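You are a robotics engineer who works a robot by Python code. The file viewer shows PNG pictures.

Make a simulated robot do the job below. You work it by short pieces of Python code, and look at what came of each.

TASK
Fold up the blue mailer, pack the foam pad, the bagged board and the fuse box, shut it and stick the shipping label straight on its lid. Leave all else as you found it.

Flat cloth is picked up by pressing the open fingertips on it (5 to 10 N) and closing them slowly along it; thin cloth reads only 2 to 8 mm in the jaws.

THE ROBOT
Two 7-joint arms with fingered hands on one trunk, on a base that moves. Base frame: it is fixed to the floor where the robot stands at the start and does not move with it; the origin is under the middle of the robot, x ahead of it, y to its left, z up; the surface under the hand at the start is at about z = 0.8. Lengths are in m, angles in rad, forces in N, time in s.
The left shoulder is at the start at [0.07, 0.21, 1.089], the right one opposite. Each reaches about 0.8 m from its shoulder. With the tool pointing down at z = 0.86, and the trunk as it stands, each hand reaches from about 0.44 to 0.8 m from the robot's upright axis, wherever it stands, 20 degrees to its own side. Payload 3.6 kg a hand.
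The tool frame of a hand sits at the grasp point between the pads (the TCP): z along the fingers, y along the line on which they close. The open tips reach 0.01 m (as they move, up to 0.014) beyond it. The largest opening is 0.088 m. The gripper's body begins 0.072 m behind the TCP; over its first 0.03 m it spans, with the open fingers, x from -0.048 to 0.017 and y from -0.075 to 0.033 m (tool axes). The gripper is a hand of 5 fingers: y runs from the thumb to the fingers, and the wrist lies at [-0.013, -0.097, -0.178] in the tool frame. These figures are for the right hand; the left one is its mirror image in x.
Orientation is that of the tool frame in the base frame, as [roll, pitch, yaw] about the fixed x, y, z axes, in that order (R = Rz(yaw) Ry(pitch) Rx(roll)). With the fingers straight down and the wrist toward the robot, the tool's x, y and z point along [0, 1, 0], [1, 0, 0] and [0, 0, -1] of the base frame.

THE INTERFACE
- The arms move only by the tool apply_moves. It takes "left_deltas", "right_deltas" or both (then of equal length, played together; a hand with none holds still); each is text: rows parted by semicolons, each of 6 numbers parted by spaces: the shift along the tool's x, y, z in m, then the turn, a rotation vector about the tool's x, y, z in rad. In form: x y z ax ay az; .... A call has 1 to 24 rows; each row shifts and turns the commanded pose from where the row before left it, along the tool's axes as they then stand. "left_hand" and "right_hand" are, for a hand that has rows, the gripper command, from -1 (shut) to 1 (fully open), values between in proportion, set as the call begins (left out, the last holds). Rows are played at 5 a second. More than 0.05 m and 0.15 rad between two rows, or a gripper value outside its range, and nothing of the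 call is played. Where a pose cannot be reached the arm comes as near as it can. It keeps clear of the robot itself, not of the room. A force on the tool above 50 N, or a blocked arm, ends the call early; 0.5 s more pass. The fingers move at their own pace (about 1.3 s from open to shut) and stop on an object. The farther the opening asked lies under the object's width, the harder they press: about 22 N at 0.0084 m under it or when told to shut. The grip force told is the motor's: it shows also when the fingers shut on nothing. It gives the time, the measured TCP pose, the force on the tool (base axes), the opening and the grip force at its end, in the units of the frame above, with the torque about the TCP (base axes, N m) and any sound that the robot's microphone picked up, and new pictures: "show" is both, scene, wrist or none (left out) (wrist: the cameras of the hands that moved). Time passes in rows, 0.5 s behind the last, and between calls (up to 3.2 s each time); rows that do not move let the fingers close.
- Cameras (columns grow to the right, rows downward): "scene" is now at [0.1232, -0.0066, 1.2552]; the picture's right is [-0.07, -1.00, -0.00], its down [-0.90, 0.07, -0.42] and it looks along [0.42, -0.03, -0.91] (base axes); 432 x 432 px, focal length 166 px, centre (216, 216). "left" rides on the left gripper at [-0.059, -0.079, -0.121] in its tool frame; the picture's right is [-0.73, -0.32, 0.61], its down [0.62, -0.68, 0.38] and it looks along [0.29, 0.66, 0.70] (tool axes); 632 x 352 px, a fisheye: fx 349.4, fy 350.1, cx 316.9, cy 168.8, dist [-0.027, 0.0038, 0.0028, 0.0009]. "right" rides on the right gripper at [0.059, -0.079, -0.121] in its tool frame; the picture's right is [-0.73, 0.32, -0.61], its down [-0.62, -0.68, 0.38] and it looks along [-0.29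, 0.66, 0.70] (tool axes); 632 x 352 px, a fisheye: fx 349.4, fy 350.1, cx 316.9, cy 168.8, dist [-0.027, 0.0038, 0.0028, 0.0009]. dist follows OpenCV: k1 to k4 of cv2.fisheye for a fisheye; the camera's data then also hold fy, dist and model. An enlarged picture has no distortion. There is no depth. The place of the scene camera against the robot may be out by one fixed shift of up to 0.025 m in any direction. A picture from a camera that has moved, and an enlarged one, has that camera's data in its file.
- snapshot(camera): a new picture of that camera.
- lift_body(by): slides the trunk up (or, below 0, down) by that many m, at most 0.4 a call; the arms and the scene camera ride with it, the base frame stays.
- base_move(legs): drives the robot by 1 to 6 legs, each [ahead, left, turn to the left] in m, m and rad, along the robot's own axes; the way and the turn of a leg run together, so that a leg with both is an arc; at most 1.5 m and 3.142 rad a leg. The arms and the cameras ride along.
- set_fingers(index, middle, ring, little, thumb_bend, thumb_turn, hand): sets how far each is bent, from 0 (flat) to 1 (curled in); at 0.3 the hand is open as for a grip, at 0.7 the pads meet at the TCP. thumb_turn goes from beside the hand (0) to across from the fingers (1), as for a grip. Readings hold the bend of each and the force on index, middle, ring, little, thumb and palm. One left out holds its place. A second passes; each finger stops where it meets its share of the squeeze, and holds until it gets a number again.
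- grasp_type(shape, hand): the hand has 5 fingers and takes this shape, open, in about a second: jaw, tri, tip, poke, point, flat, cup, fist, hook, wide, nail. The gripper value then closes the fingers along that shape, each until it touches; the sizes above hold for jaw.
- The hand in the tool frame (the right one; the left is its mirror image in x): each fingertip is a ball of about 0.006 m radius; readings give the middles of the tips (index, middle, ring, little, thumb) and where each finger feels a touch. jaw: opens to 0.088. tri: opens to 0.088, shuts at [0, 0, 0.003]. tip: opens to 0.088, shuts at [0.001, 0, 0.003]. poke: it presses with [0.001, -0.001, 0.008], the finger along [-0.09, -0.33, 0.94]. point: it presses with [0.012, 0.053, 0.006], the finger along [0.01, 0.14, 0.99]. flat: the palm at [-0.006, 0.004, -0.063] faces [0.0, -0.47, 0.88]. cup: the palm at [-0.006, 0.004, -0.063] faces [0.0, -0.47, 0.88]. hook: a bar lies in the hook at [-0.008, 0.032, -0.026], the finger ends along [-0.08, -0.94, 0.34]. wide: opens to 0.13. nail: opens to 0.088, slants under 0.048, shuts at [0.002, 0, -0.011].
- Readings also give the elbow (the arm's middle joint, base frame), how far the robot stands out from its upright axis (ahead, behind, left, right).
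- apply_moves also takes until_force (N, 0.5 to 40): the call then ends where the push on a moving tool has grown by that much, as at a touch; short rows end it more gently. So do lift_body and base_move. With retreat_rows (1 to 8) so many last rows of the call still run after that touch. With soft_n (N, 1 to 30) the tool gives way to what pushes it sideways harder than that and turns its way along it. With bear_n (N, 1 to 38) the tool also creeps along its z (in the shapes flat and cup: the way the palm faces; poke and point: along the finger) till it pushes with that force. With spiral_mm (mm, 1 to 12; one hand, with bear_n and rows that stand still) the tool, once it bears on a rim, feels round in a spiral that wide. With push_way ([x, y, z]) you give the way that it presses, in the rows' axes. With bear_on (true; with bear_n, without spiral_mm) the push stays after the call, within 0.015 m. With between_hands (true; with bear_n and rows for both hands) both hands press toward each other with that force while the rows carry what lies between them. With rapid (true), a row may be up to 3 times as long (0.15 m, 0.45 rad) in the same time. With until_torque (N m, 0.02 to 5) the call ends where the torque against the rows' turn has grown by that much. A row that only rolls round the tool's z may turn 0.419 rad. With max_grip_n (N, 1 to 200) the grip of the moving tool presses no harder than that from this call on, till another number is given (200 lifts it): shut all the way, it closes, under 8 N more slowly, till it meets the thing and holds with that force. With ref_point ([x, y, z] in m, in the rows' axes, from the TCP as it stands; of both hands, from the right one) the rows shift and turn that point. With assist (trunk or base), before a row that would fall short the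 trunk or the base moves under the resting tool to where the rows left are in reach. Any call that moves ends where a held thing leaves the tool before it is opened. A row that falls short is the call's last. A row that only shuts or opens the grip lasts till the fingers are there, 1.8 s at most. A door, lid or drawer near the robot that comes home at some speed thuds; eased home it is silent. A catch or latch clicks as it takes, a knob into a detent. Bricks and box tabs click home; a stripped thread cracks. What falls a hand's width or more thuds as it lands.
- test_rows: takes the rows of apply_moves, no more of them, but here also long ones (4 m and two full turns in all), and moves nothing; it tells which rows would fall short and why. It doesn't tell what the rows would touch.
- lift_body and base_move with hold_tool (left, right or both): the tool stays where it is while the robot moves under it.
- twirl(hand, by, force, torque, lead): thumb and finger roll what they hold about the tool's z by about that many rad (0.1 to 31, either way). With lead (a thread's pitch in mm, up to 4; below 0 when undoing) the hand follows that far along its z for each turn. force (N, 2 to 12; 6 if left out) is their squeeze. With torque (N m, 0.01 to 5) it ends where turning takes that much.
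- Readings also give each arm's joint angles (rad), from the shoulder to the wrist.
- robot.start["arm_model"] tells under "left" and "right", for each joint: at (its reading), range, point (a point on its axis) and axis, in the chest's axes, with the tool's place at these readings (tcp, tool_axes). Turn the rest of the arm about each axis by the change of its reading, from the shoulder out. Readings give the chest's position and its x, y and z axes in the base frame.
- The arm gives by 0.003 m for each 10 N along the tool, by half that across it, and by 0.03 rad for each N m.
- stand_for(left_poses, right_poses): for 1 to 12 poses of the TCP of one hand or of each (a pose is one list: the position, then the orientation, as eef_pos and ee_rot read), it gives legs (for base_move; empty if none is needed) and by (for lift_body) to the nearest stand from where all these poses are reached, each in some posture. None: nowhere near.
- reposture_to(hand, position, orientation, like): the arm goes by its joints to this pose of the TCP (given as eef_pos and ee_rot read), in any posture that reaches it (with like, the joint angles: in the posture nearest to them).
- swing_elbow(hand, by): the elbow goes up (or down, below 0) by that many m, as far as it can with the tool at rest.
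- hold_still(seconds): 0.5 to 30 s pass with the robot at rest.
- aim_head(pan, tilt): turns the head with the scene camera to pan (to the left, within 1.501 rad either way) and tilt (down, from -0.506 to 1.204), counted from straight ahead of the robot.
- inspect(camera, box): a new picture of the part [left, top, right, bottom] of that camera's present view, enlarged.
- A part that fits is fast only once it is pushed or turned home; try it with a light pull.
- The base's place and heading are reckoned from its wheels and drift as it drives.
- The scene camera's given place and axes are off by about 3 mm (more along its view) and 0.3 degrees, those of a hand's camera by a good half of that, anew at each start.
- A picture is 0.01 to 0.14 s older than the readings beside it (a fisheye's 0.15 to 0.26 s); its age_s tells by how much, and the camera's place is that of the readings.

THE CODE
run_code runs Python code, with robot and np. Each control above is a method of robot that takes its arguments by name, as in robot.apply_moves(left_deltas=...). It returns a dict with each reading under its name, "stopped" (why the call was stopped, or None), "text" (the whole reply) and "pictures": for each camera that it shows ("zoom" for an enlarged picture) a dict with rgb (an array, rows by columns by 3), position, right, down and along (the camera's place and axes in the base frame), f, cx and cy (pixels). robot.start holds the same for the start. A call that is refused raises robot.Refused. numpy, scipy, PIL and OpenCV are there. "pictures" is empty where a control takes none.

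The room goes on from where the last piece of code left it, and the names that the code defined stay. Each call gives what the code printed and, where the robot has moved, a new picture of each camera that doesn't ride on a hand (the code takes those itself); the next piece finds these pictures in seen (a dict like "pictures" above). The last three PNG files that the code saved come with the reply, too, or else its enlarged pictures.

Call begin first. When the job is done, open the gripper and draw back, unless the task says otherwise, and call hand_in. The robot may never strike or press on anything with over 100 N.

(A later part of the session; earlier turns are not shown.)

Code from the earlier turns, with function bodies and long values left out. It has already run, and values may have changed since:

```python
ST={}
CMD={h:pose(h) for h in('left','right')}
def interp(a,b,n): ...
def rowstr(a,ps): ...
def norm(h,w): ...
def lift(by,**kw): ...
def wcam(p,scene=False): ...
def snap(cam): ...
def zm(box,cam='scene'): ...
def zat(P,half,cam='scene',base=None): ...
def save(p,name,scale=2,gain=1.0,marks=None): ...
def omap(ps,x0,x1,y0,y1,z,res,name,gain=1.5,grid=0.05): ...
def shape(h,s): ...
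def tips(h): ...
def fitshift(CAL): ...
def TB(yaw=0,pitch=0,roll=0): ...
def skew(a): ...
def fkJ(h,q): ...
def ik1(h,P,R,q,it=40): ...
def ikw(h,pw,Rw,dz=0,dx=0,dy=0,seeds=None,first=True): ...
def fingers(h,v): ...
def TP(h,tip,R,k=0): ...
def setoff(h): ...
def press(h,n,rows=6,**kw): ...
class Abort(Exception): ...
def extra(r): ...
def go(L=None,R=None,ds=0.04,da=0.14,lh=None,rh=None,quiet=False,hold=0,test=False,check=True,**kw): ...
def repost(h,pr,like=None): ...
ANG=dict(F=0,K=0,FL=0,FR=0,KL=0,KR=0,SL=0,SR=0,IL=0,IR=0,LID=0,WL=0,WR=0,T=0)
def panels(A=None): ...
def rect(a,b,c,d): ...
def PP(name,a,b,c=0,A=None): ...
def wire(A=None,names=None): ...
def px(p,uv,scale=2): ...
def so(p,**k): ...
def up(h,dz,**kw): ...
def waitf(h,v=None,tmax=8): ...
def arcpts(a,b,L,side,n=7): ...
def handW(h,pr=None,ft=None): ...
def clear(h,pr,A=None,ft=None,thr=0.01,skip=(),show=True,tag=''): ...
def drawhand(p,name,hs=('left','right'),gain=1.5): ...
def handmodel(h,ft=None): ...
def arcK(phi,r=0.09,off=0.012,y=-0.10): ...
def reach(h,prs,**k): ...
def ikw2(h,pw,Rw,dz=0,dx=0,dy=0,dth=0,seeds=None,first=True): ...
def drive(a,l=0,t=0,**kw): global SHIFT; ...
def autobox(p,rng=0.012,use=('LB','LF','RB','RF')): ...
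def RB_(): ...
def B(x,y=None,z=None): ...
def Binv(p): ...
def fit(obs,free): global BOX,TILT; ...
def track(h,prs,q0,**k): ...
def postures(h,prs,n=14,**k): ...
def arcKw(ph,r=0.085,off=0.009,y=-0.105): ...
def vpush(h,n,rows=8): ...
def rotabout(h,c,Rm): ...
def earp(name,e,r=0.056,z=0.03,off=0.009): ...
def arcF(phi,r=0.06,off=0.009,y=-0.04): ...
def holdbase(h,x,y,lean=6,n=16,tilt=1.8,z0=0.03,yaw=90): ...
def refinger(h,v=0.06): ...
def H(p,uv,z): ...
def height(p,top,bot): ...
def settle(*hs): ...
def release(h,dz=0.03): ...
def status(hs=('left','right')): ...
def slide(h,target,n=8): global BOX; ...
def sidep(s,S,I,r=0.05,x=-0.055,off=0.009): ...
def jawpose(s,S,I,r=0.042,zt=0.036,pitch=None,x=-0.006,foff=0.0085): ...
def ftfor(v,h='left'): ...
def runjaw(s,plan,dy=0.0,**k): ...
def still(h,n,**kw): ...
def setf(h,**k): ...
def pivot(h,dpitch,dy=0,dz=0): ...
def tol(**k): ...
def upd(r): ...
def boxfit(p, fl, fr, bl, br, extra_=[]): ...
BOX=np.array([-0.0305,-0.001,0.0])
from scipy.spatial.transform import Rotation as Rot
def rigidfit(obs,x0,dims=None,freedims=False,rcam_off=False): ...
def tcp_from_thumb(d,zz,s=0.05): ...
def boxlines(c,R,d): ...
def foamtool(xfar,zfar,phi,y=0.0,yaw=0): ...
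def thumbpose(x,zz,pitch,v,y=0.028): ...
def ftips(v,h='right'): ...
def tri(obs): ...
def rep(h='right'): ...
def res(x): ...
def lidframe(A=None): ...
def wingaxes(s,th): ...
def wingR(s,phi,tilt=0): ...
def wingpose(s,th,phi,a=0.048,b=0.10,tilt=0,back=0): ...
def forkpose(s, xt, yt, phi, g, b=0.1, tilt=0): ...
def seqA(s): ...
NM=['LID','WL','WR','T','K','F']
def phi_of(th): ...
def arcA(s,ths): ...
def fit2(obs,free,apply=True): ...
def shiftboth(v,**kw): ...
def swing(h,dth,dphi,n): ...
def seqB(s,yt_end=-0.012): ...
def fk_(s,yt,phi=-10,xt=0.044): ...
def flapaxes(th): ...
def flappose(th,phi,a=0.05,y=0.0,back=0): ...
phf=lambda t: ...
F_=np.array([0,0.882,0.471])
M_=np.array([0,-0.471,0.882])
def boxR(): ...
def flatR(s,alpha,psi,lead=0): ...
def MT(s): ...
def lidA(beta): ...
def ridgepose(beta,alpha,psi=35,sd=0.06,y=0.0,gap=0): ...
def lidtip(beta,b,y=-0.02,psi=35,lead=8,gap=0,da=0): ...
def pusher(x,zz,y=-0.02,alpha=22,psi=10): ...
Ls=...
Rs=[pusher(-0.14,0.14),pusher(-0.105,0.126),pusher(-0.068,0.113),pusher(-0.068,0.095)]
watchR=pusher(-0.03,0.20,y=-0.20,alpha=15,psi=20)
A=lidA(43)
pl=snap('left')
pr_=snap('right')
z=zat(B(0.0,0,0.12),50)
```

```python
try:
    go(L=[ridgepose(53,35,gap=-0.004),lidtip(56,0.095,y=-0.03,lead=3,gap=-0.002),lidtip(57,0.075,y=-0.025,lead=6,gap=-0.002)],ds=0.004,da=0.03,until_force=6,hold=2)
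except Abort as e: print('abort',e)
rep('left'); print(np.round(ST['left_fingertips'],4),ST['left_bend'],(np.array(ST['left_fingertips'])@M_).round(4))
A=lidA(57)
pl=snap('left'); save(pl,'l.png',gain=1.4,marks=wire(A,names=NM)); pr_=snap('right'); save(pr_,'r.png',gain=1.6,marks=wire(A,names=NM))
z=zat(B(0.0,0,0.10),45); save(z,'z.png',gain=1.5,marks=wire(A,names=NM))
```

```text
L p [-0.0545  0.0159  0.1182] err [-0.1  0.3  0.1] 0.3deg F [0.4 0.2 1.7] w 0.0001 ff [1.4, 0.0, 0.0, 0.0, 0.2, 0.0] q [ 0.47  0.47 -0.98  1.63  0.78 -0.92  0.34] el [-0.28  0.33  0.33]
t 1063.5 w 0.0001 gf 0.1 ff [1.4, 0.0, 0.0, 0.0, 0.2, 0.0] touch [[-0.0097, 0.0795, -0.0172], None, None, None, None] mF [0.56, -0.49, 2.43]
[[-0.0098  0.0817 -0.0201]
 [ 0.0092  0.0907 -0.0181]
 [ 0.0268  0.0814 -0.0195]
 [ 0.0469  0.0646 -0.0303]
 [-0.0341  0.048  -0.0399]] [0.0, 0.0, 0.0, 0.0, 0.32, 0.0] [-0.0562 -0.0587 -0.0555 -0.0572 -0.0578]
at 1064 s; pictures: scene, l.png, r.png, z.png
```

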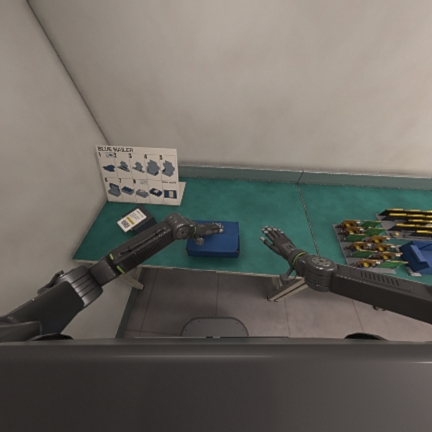

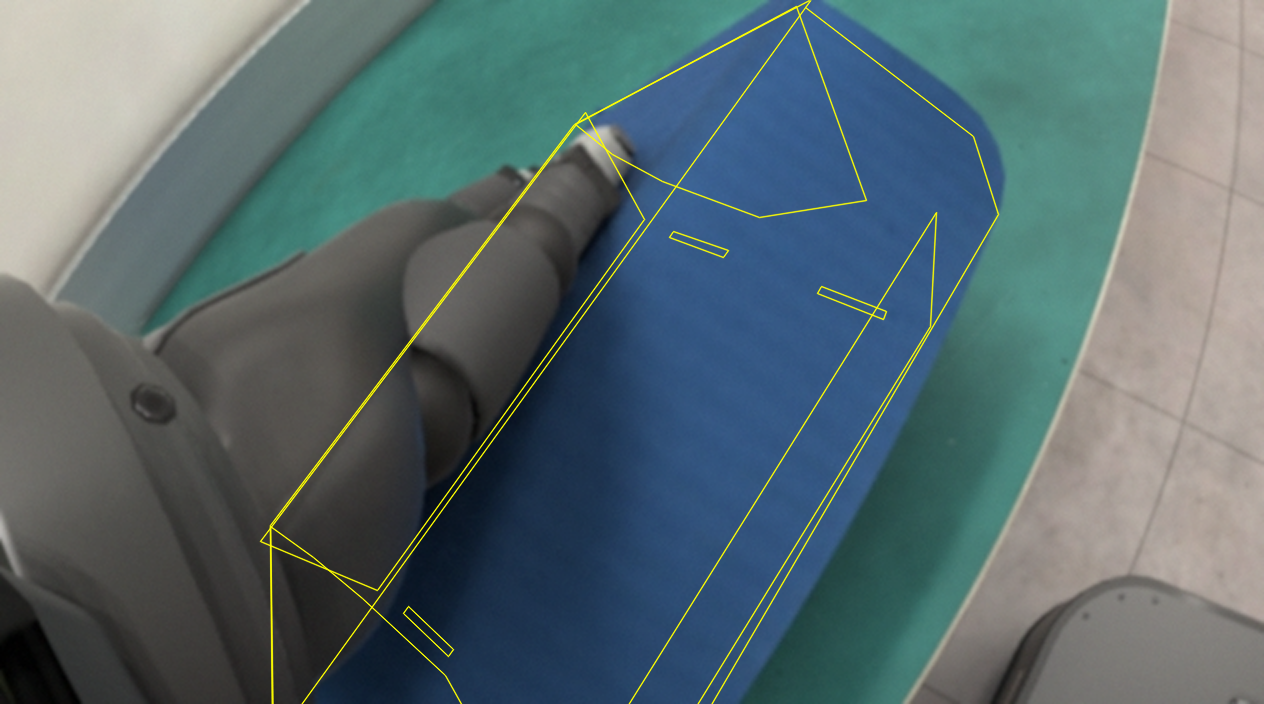

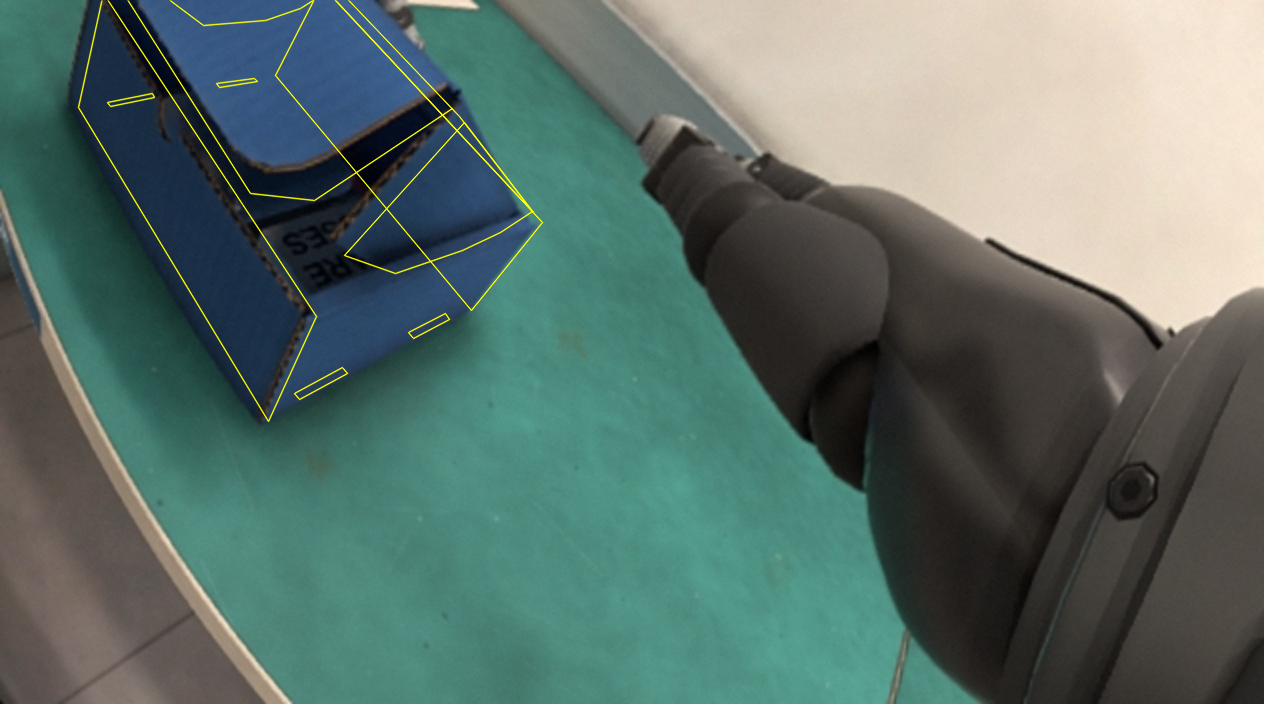

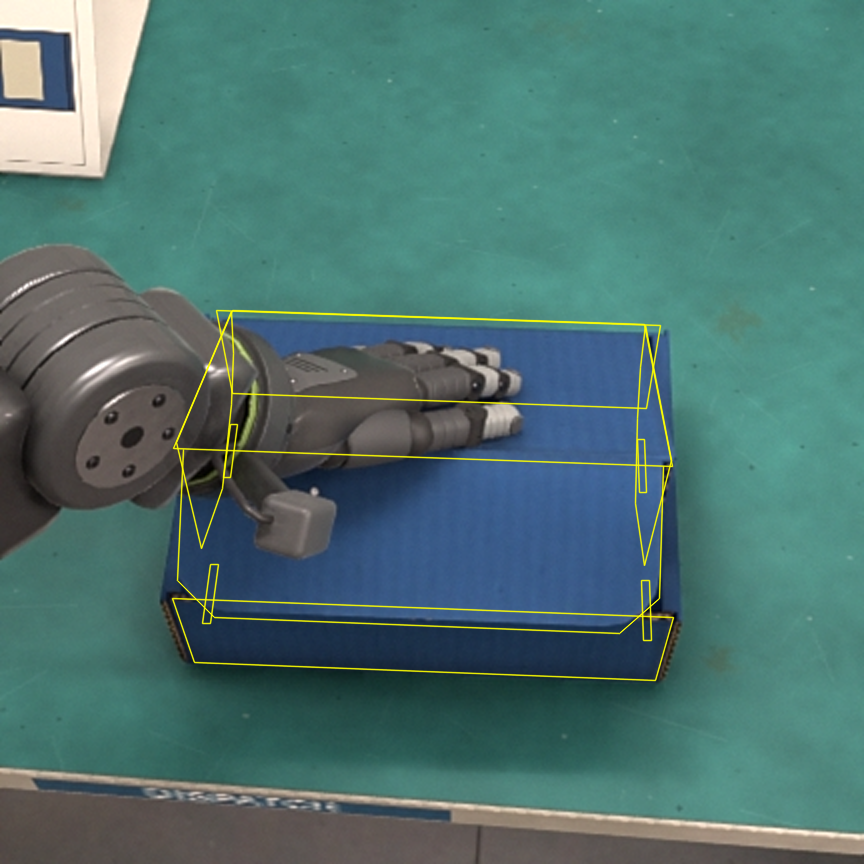

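```python
def corr(p,du,dv):
    q=dict(p); r,d,a=[np.array(p[k],float) for k in ('right','down','along')]
    w=np.cross(a,(-du/349.4)*r+(-dv/349.4)*d); Q=Rot.from_rotvec(w).as_matrix()
    q['right'],q['down'],q['along']=Q@r,Q@d,Q@a; return q
def snapR(): return corr(snap('right'),-5.0,-3.5)
prc=corr(pr_,-5,-3.5)
obs=[(z,'F',0.075,0.113,(172,597)),(z,'F',0.075,-0.113,(672,616)),(z,'F',0,0.113,(193,662)),(z,'F',0,-0.113,(657,681)),(z,'LID',0.151,-0.105,(673,460)),(z,'LID',0,-0.105,(652,331)),(z,'T',0.07,0,(417,619)),
(prc,'F',0.075,-0.113,(305,310)),(prc,'LID',0.151,-0.105,(456,93)),(prc,'WR',0.066,0.122,(332,237))]
fit2(obs,['x','y','yaw','K','LID','T'])
save(prc,'r.png',gain=1.6,marks=wire(names=NM))
print('beta',ANG['LID']+ANG['K']-90,'crease',Binv(np.array(PP('T',0,0))),'tip',Binv(np.array(PP('T',0.07,0))))
```

```text
{'x': 0.0063, 'y': 0.0011, 'yaw': -0.0496, 'K': 90.5407, 'LID': 53.4915, 'T': 70.4347} res [-0. -0.  1.  2.  1. -2. -2. -0.  2.  0. -5.  2. -2. -0.  0.  0.  2.  2.  0.  1.]
beta 54.03217401796243 crease [-0.0459  0.      0.1649] tip [-0.1036  0.      0.1253]
at 1064 s; pictures: r.png
```

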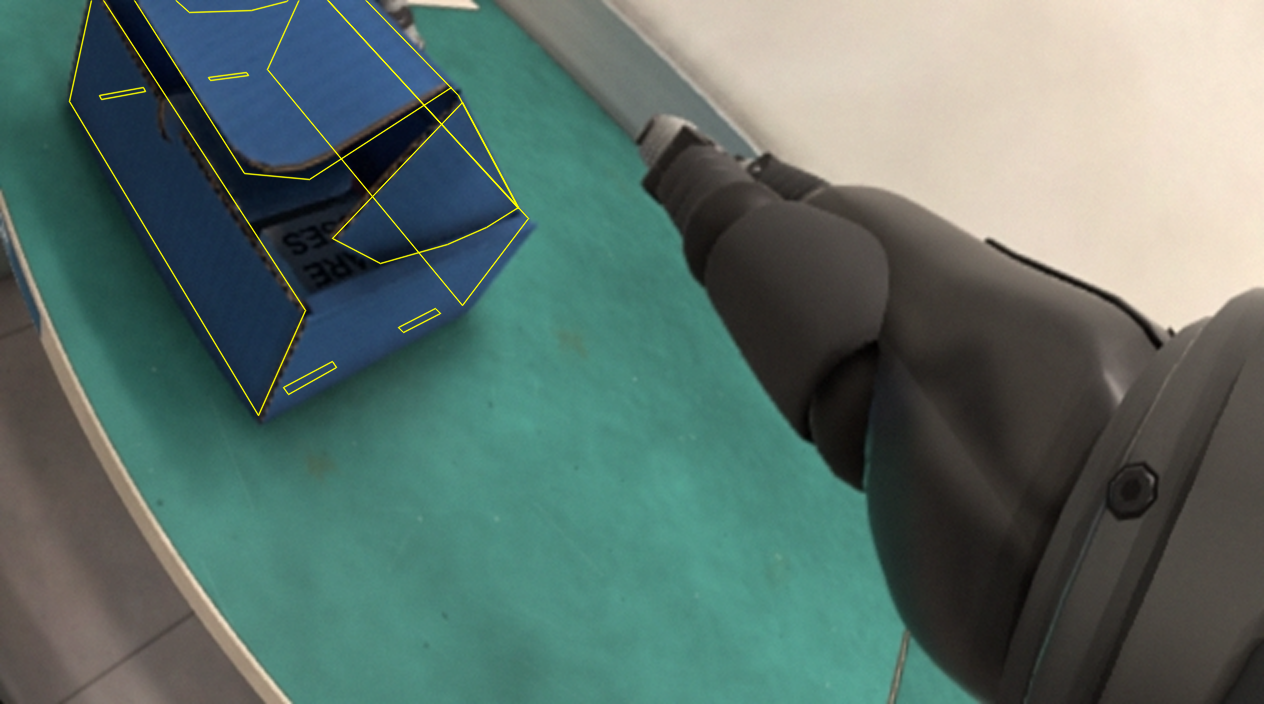

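```python
def ballpos(beta,th,a,gap=0):
    A=dict(lidA(beta),T=th); o,u,v,nin=[np.array(q) for q in panels(A)['T']]
    return o+a*u-(0.0073+gap)*nin
for args in [(54,70,0.058),(54,90,0.052),(54,107,0.047),(61,107,0.046),(68,106,0.044)]: print(args,ballpos(*args).round(4))
def pushat(beta,th,a,gap=0,alpha=24):
    b=ballpos(beta,th,a,gap); return pusher(b[0],b[2],y=-0.015,alpha=alpha,psi=8)
Rs=[pusher(-0.15,0.17,y=-0.12,alpha=20,psi=15),pushat(54,70,0.058,gap=0.025),pushat(54,70,0.058,gap=0.004),pushat(54,107,0.047),pushat(68,106,0.044)]
go(R=Rs,test=True,ds=0.04)
```

```text
(54, 70, 0.058) [-0.098   0.      0.1386]
(54, 90, 0.052) [-0.0823  0.      0.1272]
(54, 107, 0.047) [-0.0681  0.      0.1229]
(61, 107, 0.046) [-0.0725  0.      0.1059]
(68, 106, 0.044) [-0.0756  0.      0.0898]
TEST every row is in reach
at 1064 s; pictures: scene
```

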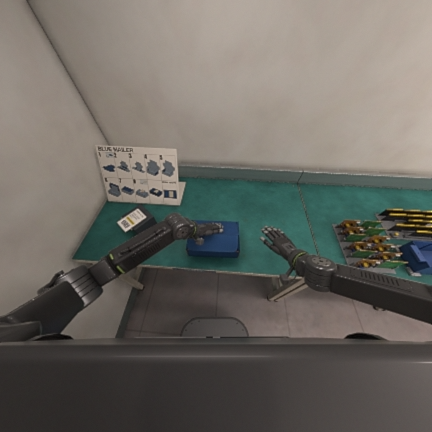

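```python
go(R=Rs[:2],ds=0.02,da=0.1,hold=1)
go(R=Rs[2:3],ds=0.005,hold=2,until_force=2.5); rep('right'); rep('left')
print(Binv(tips('right')[1]).round(4))
go(R=Rs[3:],test=True,ds=0.01)
pl=snap('left'); save(pl,'l.png',gain=1.4,marks=wire(names=NM)); prc=snapR(); save(prc,'r.png',gain=1.6,marks=wire(names=NM))
z=zat(B(-0.02,0,0.10),45); save(z,'z.png',gain=1.5,marks=wire(names=NM))
```

```text
R p [-0.1944 -0.0061  0.1356] err [-0.7 -0.9 -1.9] 0.2deg F [ 0.2 -0.1  0.2] w 0.0 ff [0.0, 0.0, 0.1, 0.0, 0.0, 0.1] q [-0.02  0.4  -1.11  2.13  2.68  1.37 -2.03] el [-0.42 -0.3   0.28]
R p [-0.1816 -0.0064  0.1199] err [ 0.4 -0.6 -0.2] 0.2deg F [-0.4 -0.3  0.7] w 0.0 ff [0.0, 0.3, 0.1, 0.0, 0.0, 0.0] q [-0.13  0.32 -0.96  2.06  2.66  1.25 -2.14] el [-0.45 -0.28  0.27]
t 1070.1 w 0.0 gf 0.1 ff [0.0, 0.3, 0.1, 0.0, 0.0, 0.0] touch [[0.0077, -0.0017, 0.0042], [-0.0075, -0.0021, 0.0019], [-0.0228, -0.0025, 0.0003], [-0.036, -0.0049, -0.0101], [0.0009, -0.0049, 0.0014]] mF [0.01, -0.63, 0.21]
t 1070.1 w 0.0 gf 0.0 ff [1.1, 0.0, 0.1, 0.1, 0.0, 0.0] touch [[-0.0096, 0.0786, -0.0167], None, None, None, None] mF [0.83, 0.63, 0.92]
[-0.0998 -0.0152  0.1424]
TEST every row is in reach
at 1070 s; pictures: scene, l.png, r.png, z.png
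```

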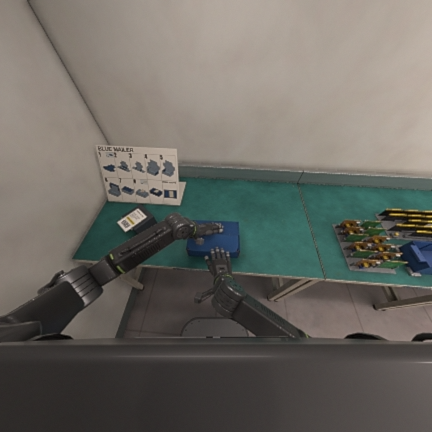

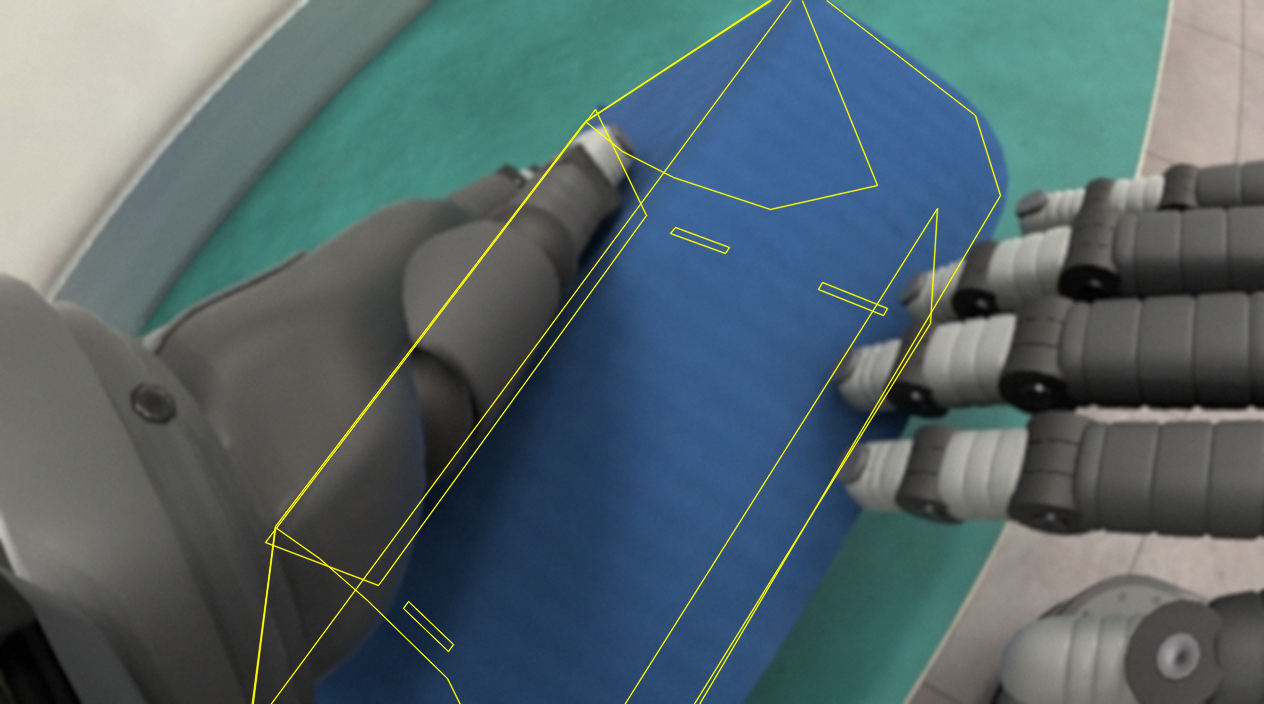

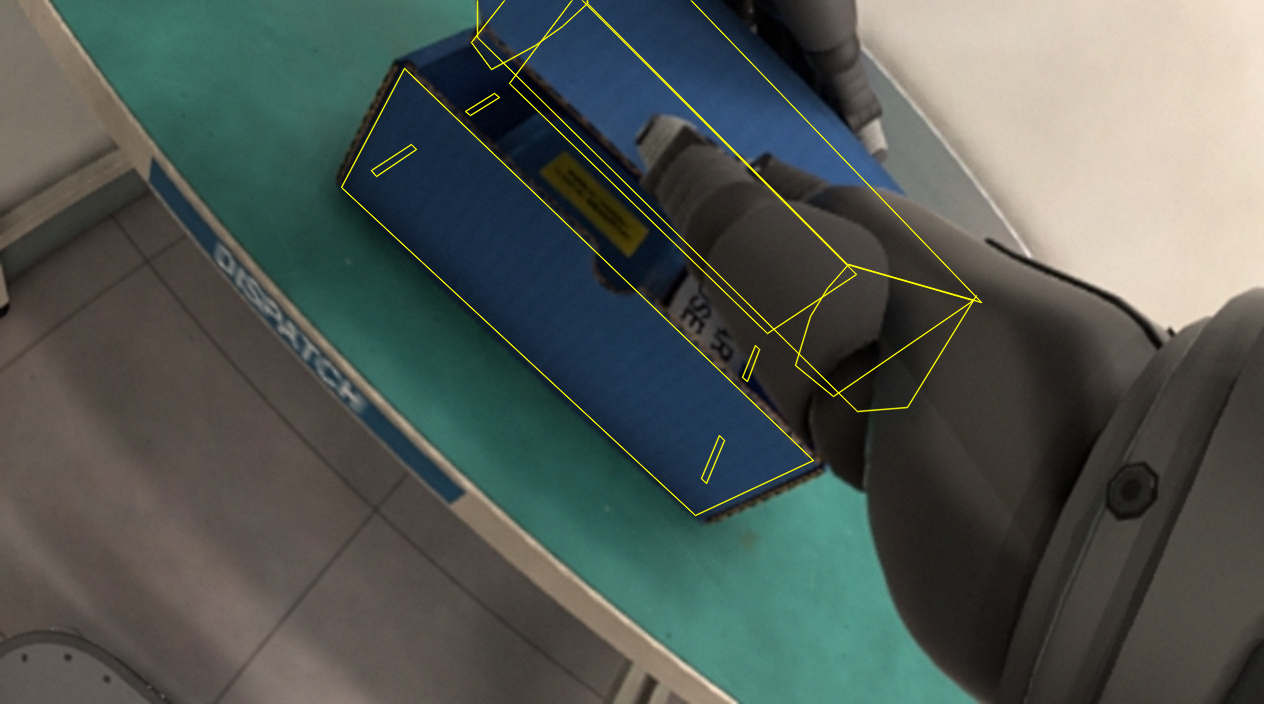

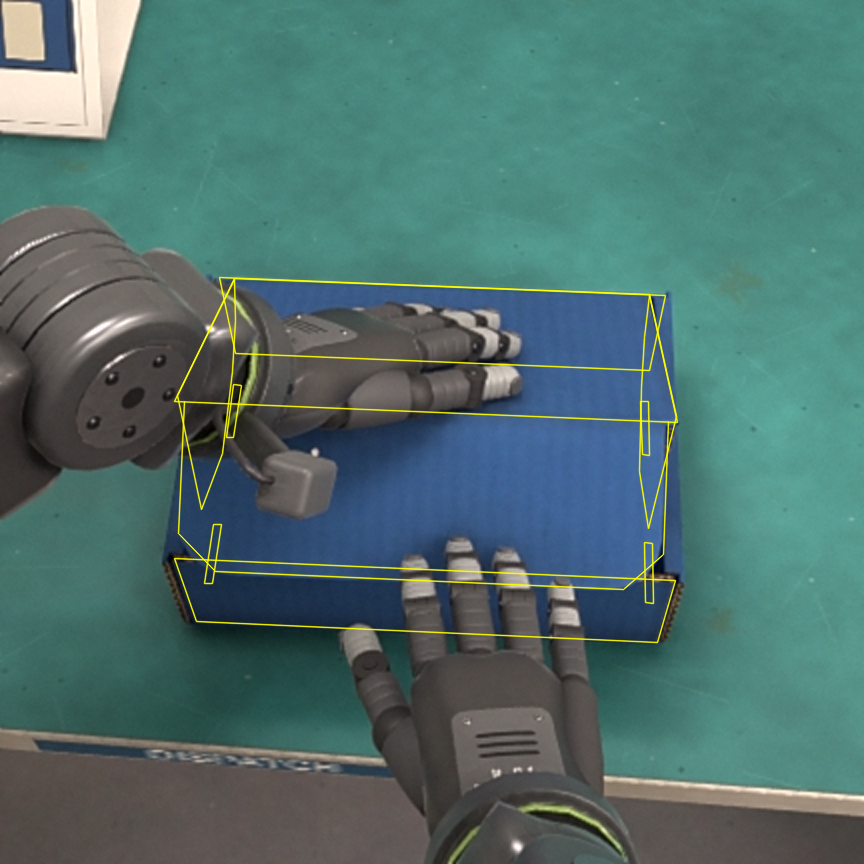

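```python
try:
    go(R=[pushat(54,80,0.055),pushat(54,90,0.052)],ds=0.003,hold=2,until_force=8); rep('right'); rep('left')
    prc=snapR(); save(prc,'r1.png',gain=1.8,marks=wire(dict(ANG,T=90),names=NM))
    go(R=[pushat(54,99,0.049),pushat(54,107,0.047)],ds=0.003,hold=2,until_force=8); rep('right'); rep('left')
except Abort as e: print('abort',e)
print(Binv(tips('right')[1]).round(4), np.round(ST['right_fingertips'],4))
A=dict(ANG,T=107)
prc=snapR(); save(prc,'r.png',gain=1.8,marks=wire(A,names=NM))
z=zat(B(-0.02,0,0.10),45); save(z,'z.png',gain=1.5,marks=wire(A,names=NM))
```

```text
R p [-0.163  -0.0068  0.1054] err [ 1.  -0.1 -0. ] 0.4deg F [-2.9  0.3  1.1] w 0.0 ff [0.0, 2.8, 0.1, 0.0, 0.0, 0.0] q [-0.13  0.28 -0.89  1.98  2.67  1.18 -2.19] el [-0.45 -0.27  0.27]
t 1072.9 w 0.0 gf 0.0 ff [0.0, 2.8, 0.1, 0.0, 0.0, 0.0] touch [None, [-0.0122, 0.0948, -0.0155], None, None, None] mF [-2.41, -1.21, 0.46]
t 1072.9 w 0.0806 gf 0.2 ff [1.7, 0.1, 0.0, 0.1, 0.0, 0.0] touch [[-0.0099, 0.0783, -0.0171], None, None, None, None] mF [1.23, 0.11, 1.29]
R p [-0.1496 -0.0082  0.1007] err [ 0.2 -0.8 -0.4] 0.5deg F [-3.4  2.  -0.2] w 0.0 ff [0.1, 3.9, 0.1, 0.0, 0.0, 0.0] q [-0.1   0.27 -0.88  1.94  2.7   1.15 -2.2 ] el [-0.44 -0.27  0.27]
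t 1075.0 w 0.0 gf 0.0 ff [0.1, 3.9, 0.1, 0.0, 0.0, 0.0] touch [None, [-0.0122, 0.0963, -0.015], None, None, None] mF [-3.94, -0.24, 0.71]
t 1075.0 w 0.0806 gf 0.0 ff [2.2, 0.0, 0.0, 0.1, 0.8, 0.0] touch [[-0.0099, 0.0792, -0.017], None, None, None, [-0.0342, 0.0446, -0.0339]] mF [1.67, 0.72, 1.54]
[-0.0671 -0.0159  0.1241] [[ 0.011   0.0807 -0.0214]
 [-0.0094  0.0892 -0.0168]
 [-0.027   0.0824 -0.02  ]
 [-0.0461  0.065  -0.0316]
 [ 0.035   0.0468 -0.0403]]
at 1075 s; pictures: scene, r1.png, r.png, z.png
```

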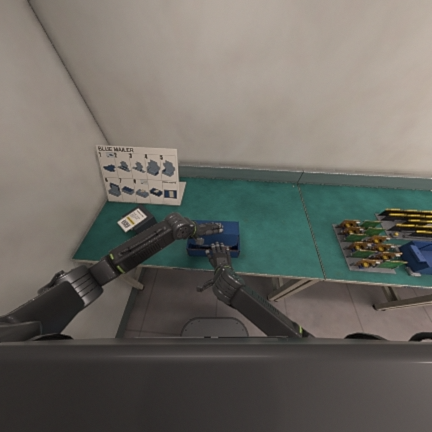

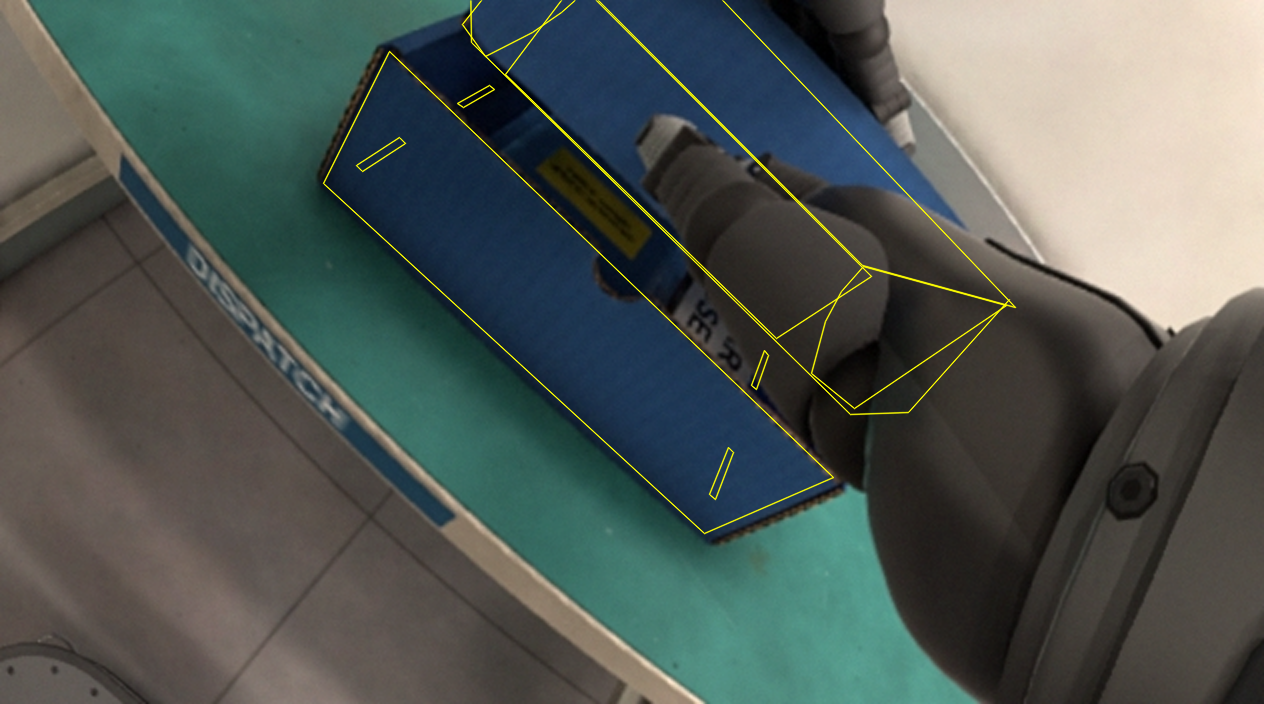

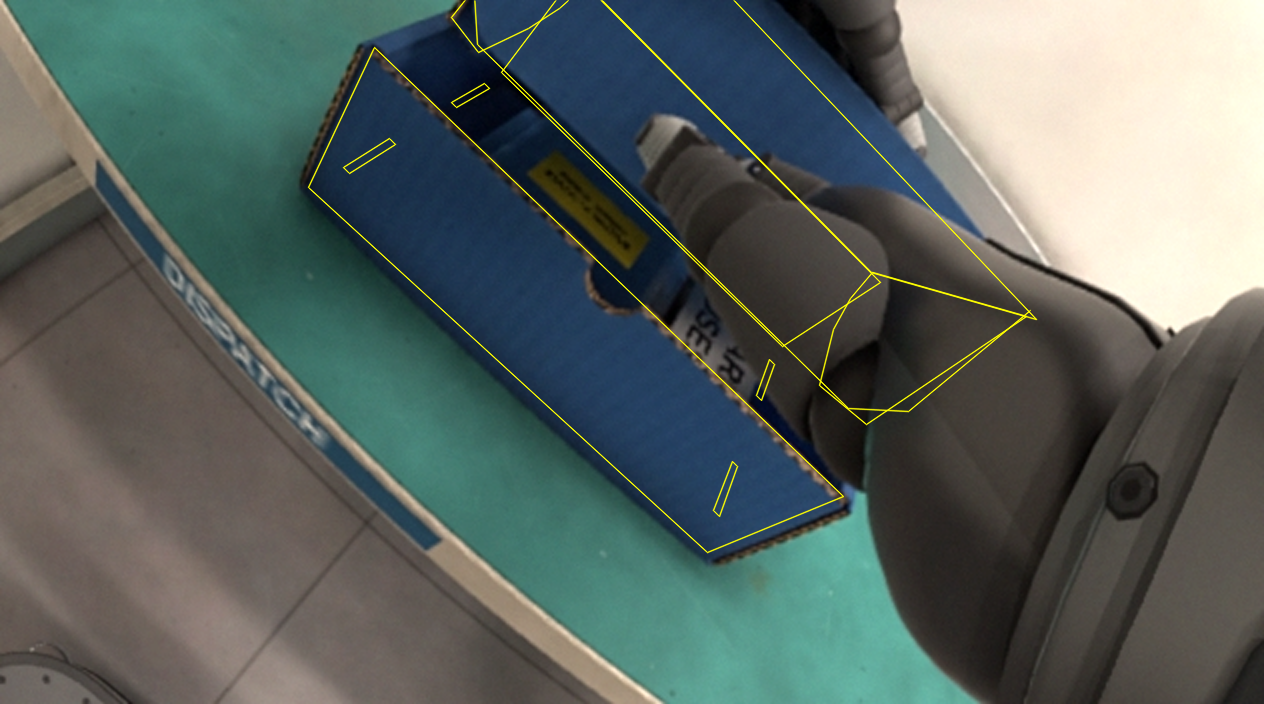

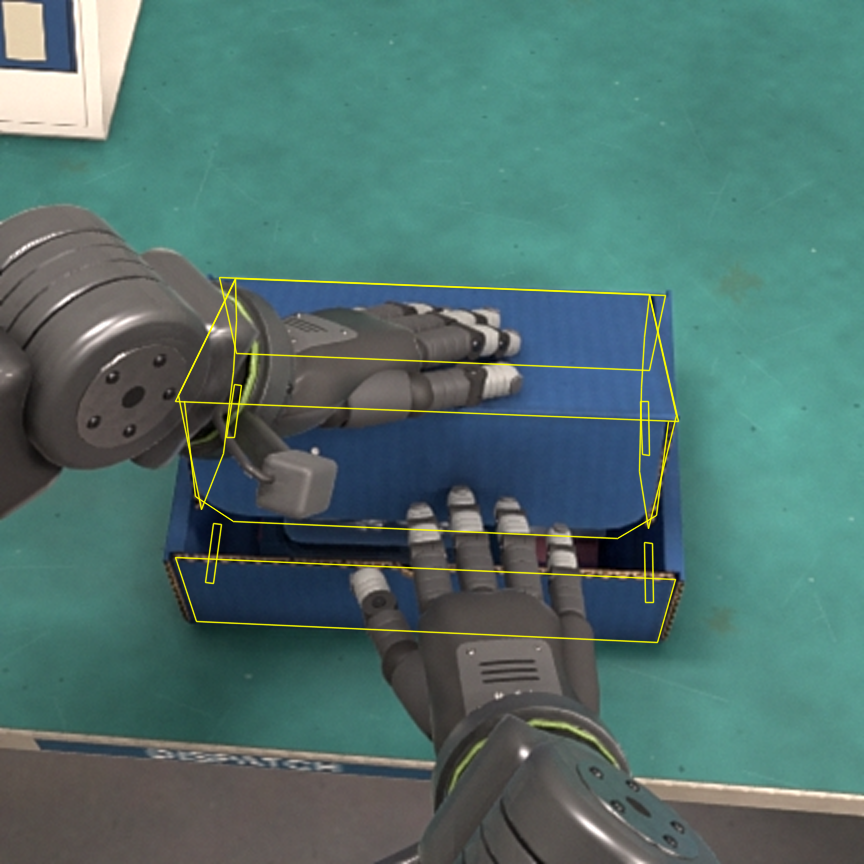

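```python
def hingerot(pr,dbeta):
    o,u,v,nin=lidframe(); Q=Rot.from_rotvec(-v*np.radians(dbeta)).as_matrix()
    return o+Q@(pr[0]-o),Q@pr[1]
L0=CMD['left']; print(hingerot(L0,10)[0]-L0[0])
try:
    bs=np.arange(55,62.1,1.0)
    go(L=[hingerot(L0,b_-54) for b_ in bs],R=[pushat(b_,106,0.046) for b_ in bs],hold=2,until_force=6); rep('right'); rep('left')
except Abort as e: print('abort',e)
A=dict(lidA(62),T=109)
prc=snapR(); save(prc,'r.png',gain=1.8)
z=zat(B(-0.05,0,0.08),36); save(z,'z.png',gain=1.8); save(z,'zw.png',gain=1.5,marks=wire(A,names=NM))
```

```text
[-0.0052  0.0003 -0.0245]
L p [-0.0599  0.018   0.1011] err [-1.   2.2  2.6] 0.3deg F [1.6 0.3 1.8] w 0.0806 ff [0.6, 0.0, 0.5, 0.0, 1.5, 0.0] q [ 0.38  0.49 -0.98  1.65  0.62 -0.78  0.34] el [-0.31  0.33  0.32]
R p [-0.1546 -0.0098  0.081 ] err [ 0.8 -2.7 -0.8] 0.4deg F [-3.1  0.7  0.2] w 0.0 ff [0.1, 2.9, 0.0, 0.0, 0.0, 0.0] q [-0.11  0.27 -0.89  1.88  2.67  1.1  -2.16] el [-0.44 -0.27  0.27]
t 1077.7 w 0.0 gf 0.1 ff [0.1, 2.9, 0.0, 0.0, 0.0, 0.0] touch [None, [-0.0128, 0.0974, -0.0199], None, None, None] mF [-3.21, -0.55, -0.81]
t 1077.7 w 0.0806 gf 0.1 ff [0.6, 0.0, 0.5, 0.0, 1.5, 0.0] touch [[-0.0098, 0.0775, -0.0172], None, [0.0274, 0.0804, -0.0164], None, [-0.0204, 0.0195, -0.0549]] mF [2.0, 0.06, 2.91]
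at 1078 s; pictures: scene, r.png, z.png, zw.png
```

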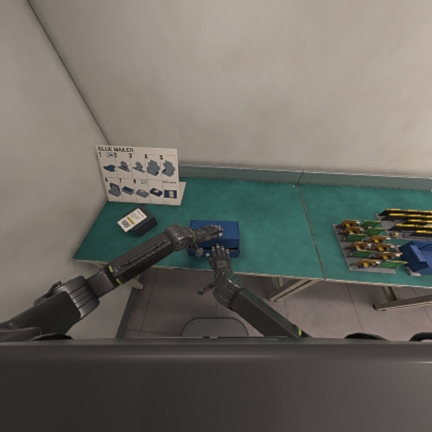

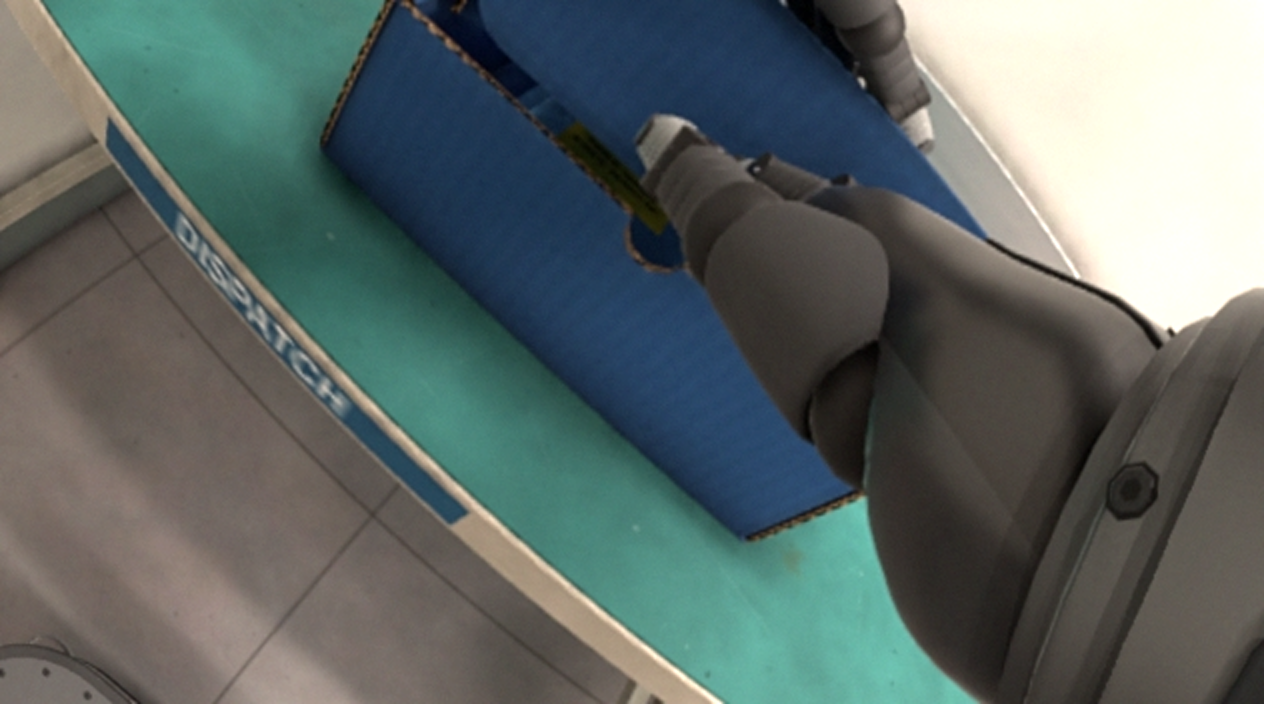

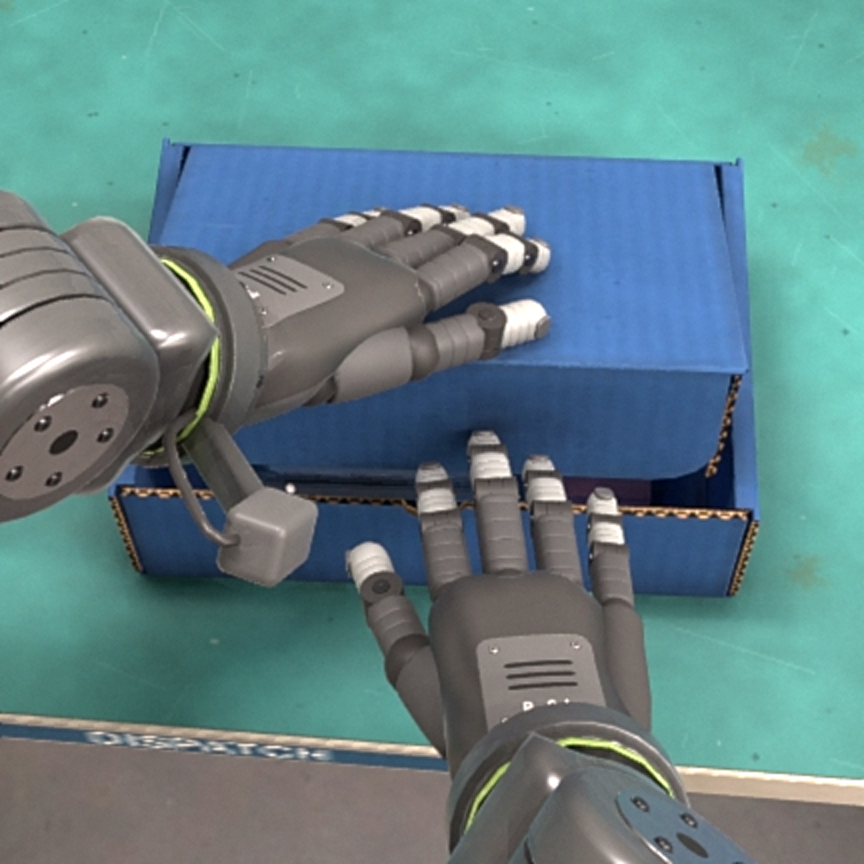

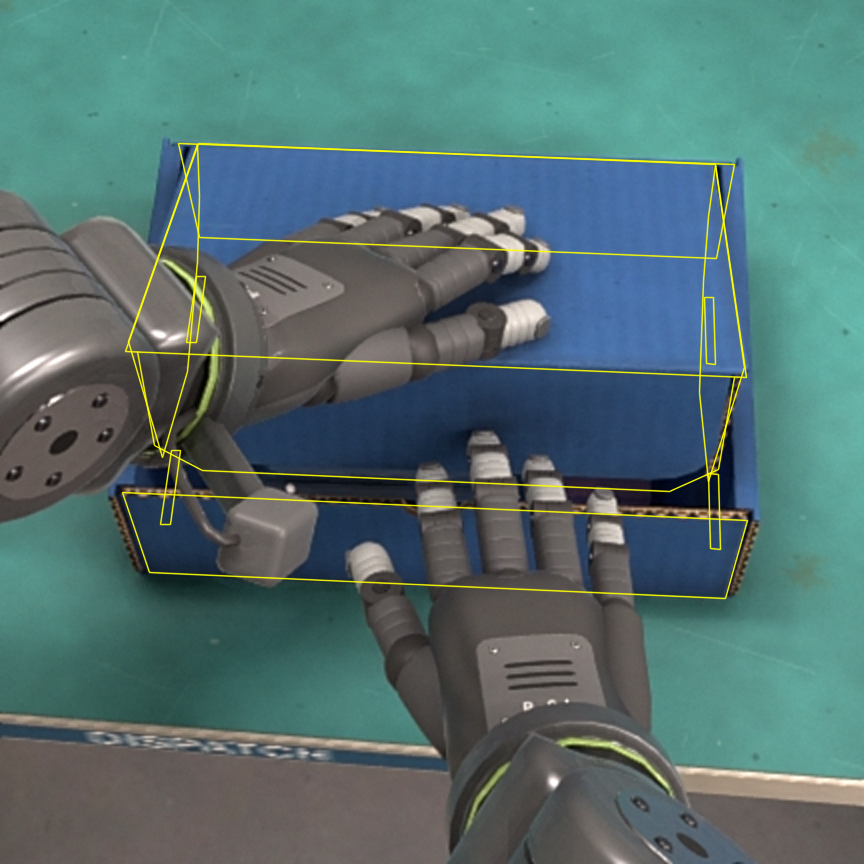

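```python
try:
    bs=np.arange(63,70.1,1.0)
    go(L=[hingerot(L0,b_-54) for b_ in bs],R=[pushat(b_,104,np.interp(b_,[62,70],[0.046,0.040])) for b_ in bs],hold=2,until_force=6); rep('right'); rep('left')
    prc=snapR(); save(prc,'r1.png',gain=1.8)
    p_,R_=CMD['right']
    go(R=[(p_+boxR()@[-0.012,0,0.002],R_),(p_+boxR()@[-0.035,0,0.004],R_)],ds=0.003,hold=2); rep('left')
except Abort as e: print('abort',e)
prc=snapR(); save(prc,'r.png',gain=1.8)
z=zat(B(-0.05,0,0.08),36); save(z,'z.png',gain=1.8)
```

```text
L p [-0.0613  0.0165  0.0806] err [-0.7  0.6  2.1] 0.1deg F [1.2 0.5 3. ] w 0.0 ff [1.9, 0.0, 0.1, 0.1, 0.6, 0.0] q [ 0.29  0.47 -0.96  1.64  0.42 -0.64  0.36] el [-0.33  0.33  0.3 ]
R p [-0.1586 -0.0105  0.0659] err [ 0.2 -3.5 -1.2] 0.3deg F [-3.4  0.3 -1. ] w 0.0 ff [0.0, 2.9, 0.0, 0.0, 0.0, 0.0] q [-0.12  0.27 -0.89  1.84  2.66  1.06 -2.13] el [-0.44 -0.27  0.27]
t 1080.3 w 0.0 gf 0.1 ff [0.0, 2.9, 0.0, 0.0, 0.0, 0.0] touch [None, [-0.0125, 0.0964, -0.016], None, None, None] mF [-2.2, -1.14, -0.24]
t 1080.3 w 0.0 gf 0.1 ff [1.9, 0.0, 0.1, 0.1, 0.6, 0.0] touch [[-0.0094, 0.0793, -0.0169], None, None, None, [-0.0343, 0.0431, -0.0338]] mF [0.8, 0.58, 1.75]
R p [-0.1918 -0.0056  0.0703] err [ 1.9 -0.3 -0.8] 0.2deg F [-0.3 -0.1  0.2] w 0.0 ff [0.0, 0.1, 0.1, 0.0, 0.1, 0.1] q [-0.21  0.28 -0.91  1.9   2.57  1.07 -2.11] el [-0.47 -0.27  0.27]
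t 1083.4 w 0.0 gf 0.1 ff [1.9, 0.1, 0.0, 0.1, 0.0, 0.0] touch [[-0.01, 0.0788, -0.0172], None, None, None, None] mF [0.73, 0.42, 2.12]
at 1083 s; pictures: scene, r1.png, r.png, z.png
```

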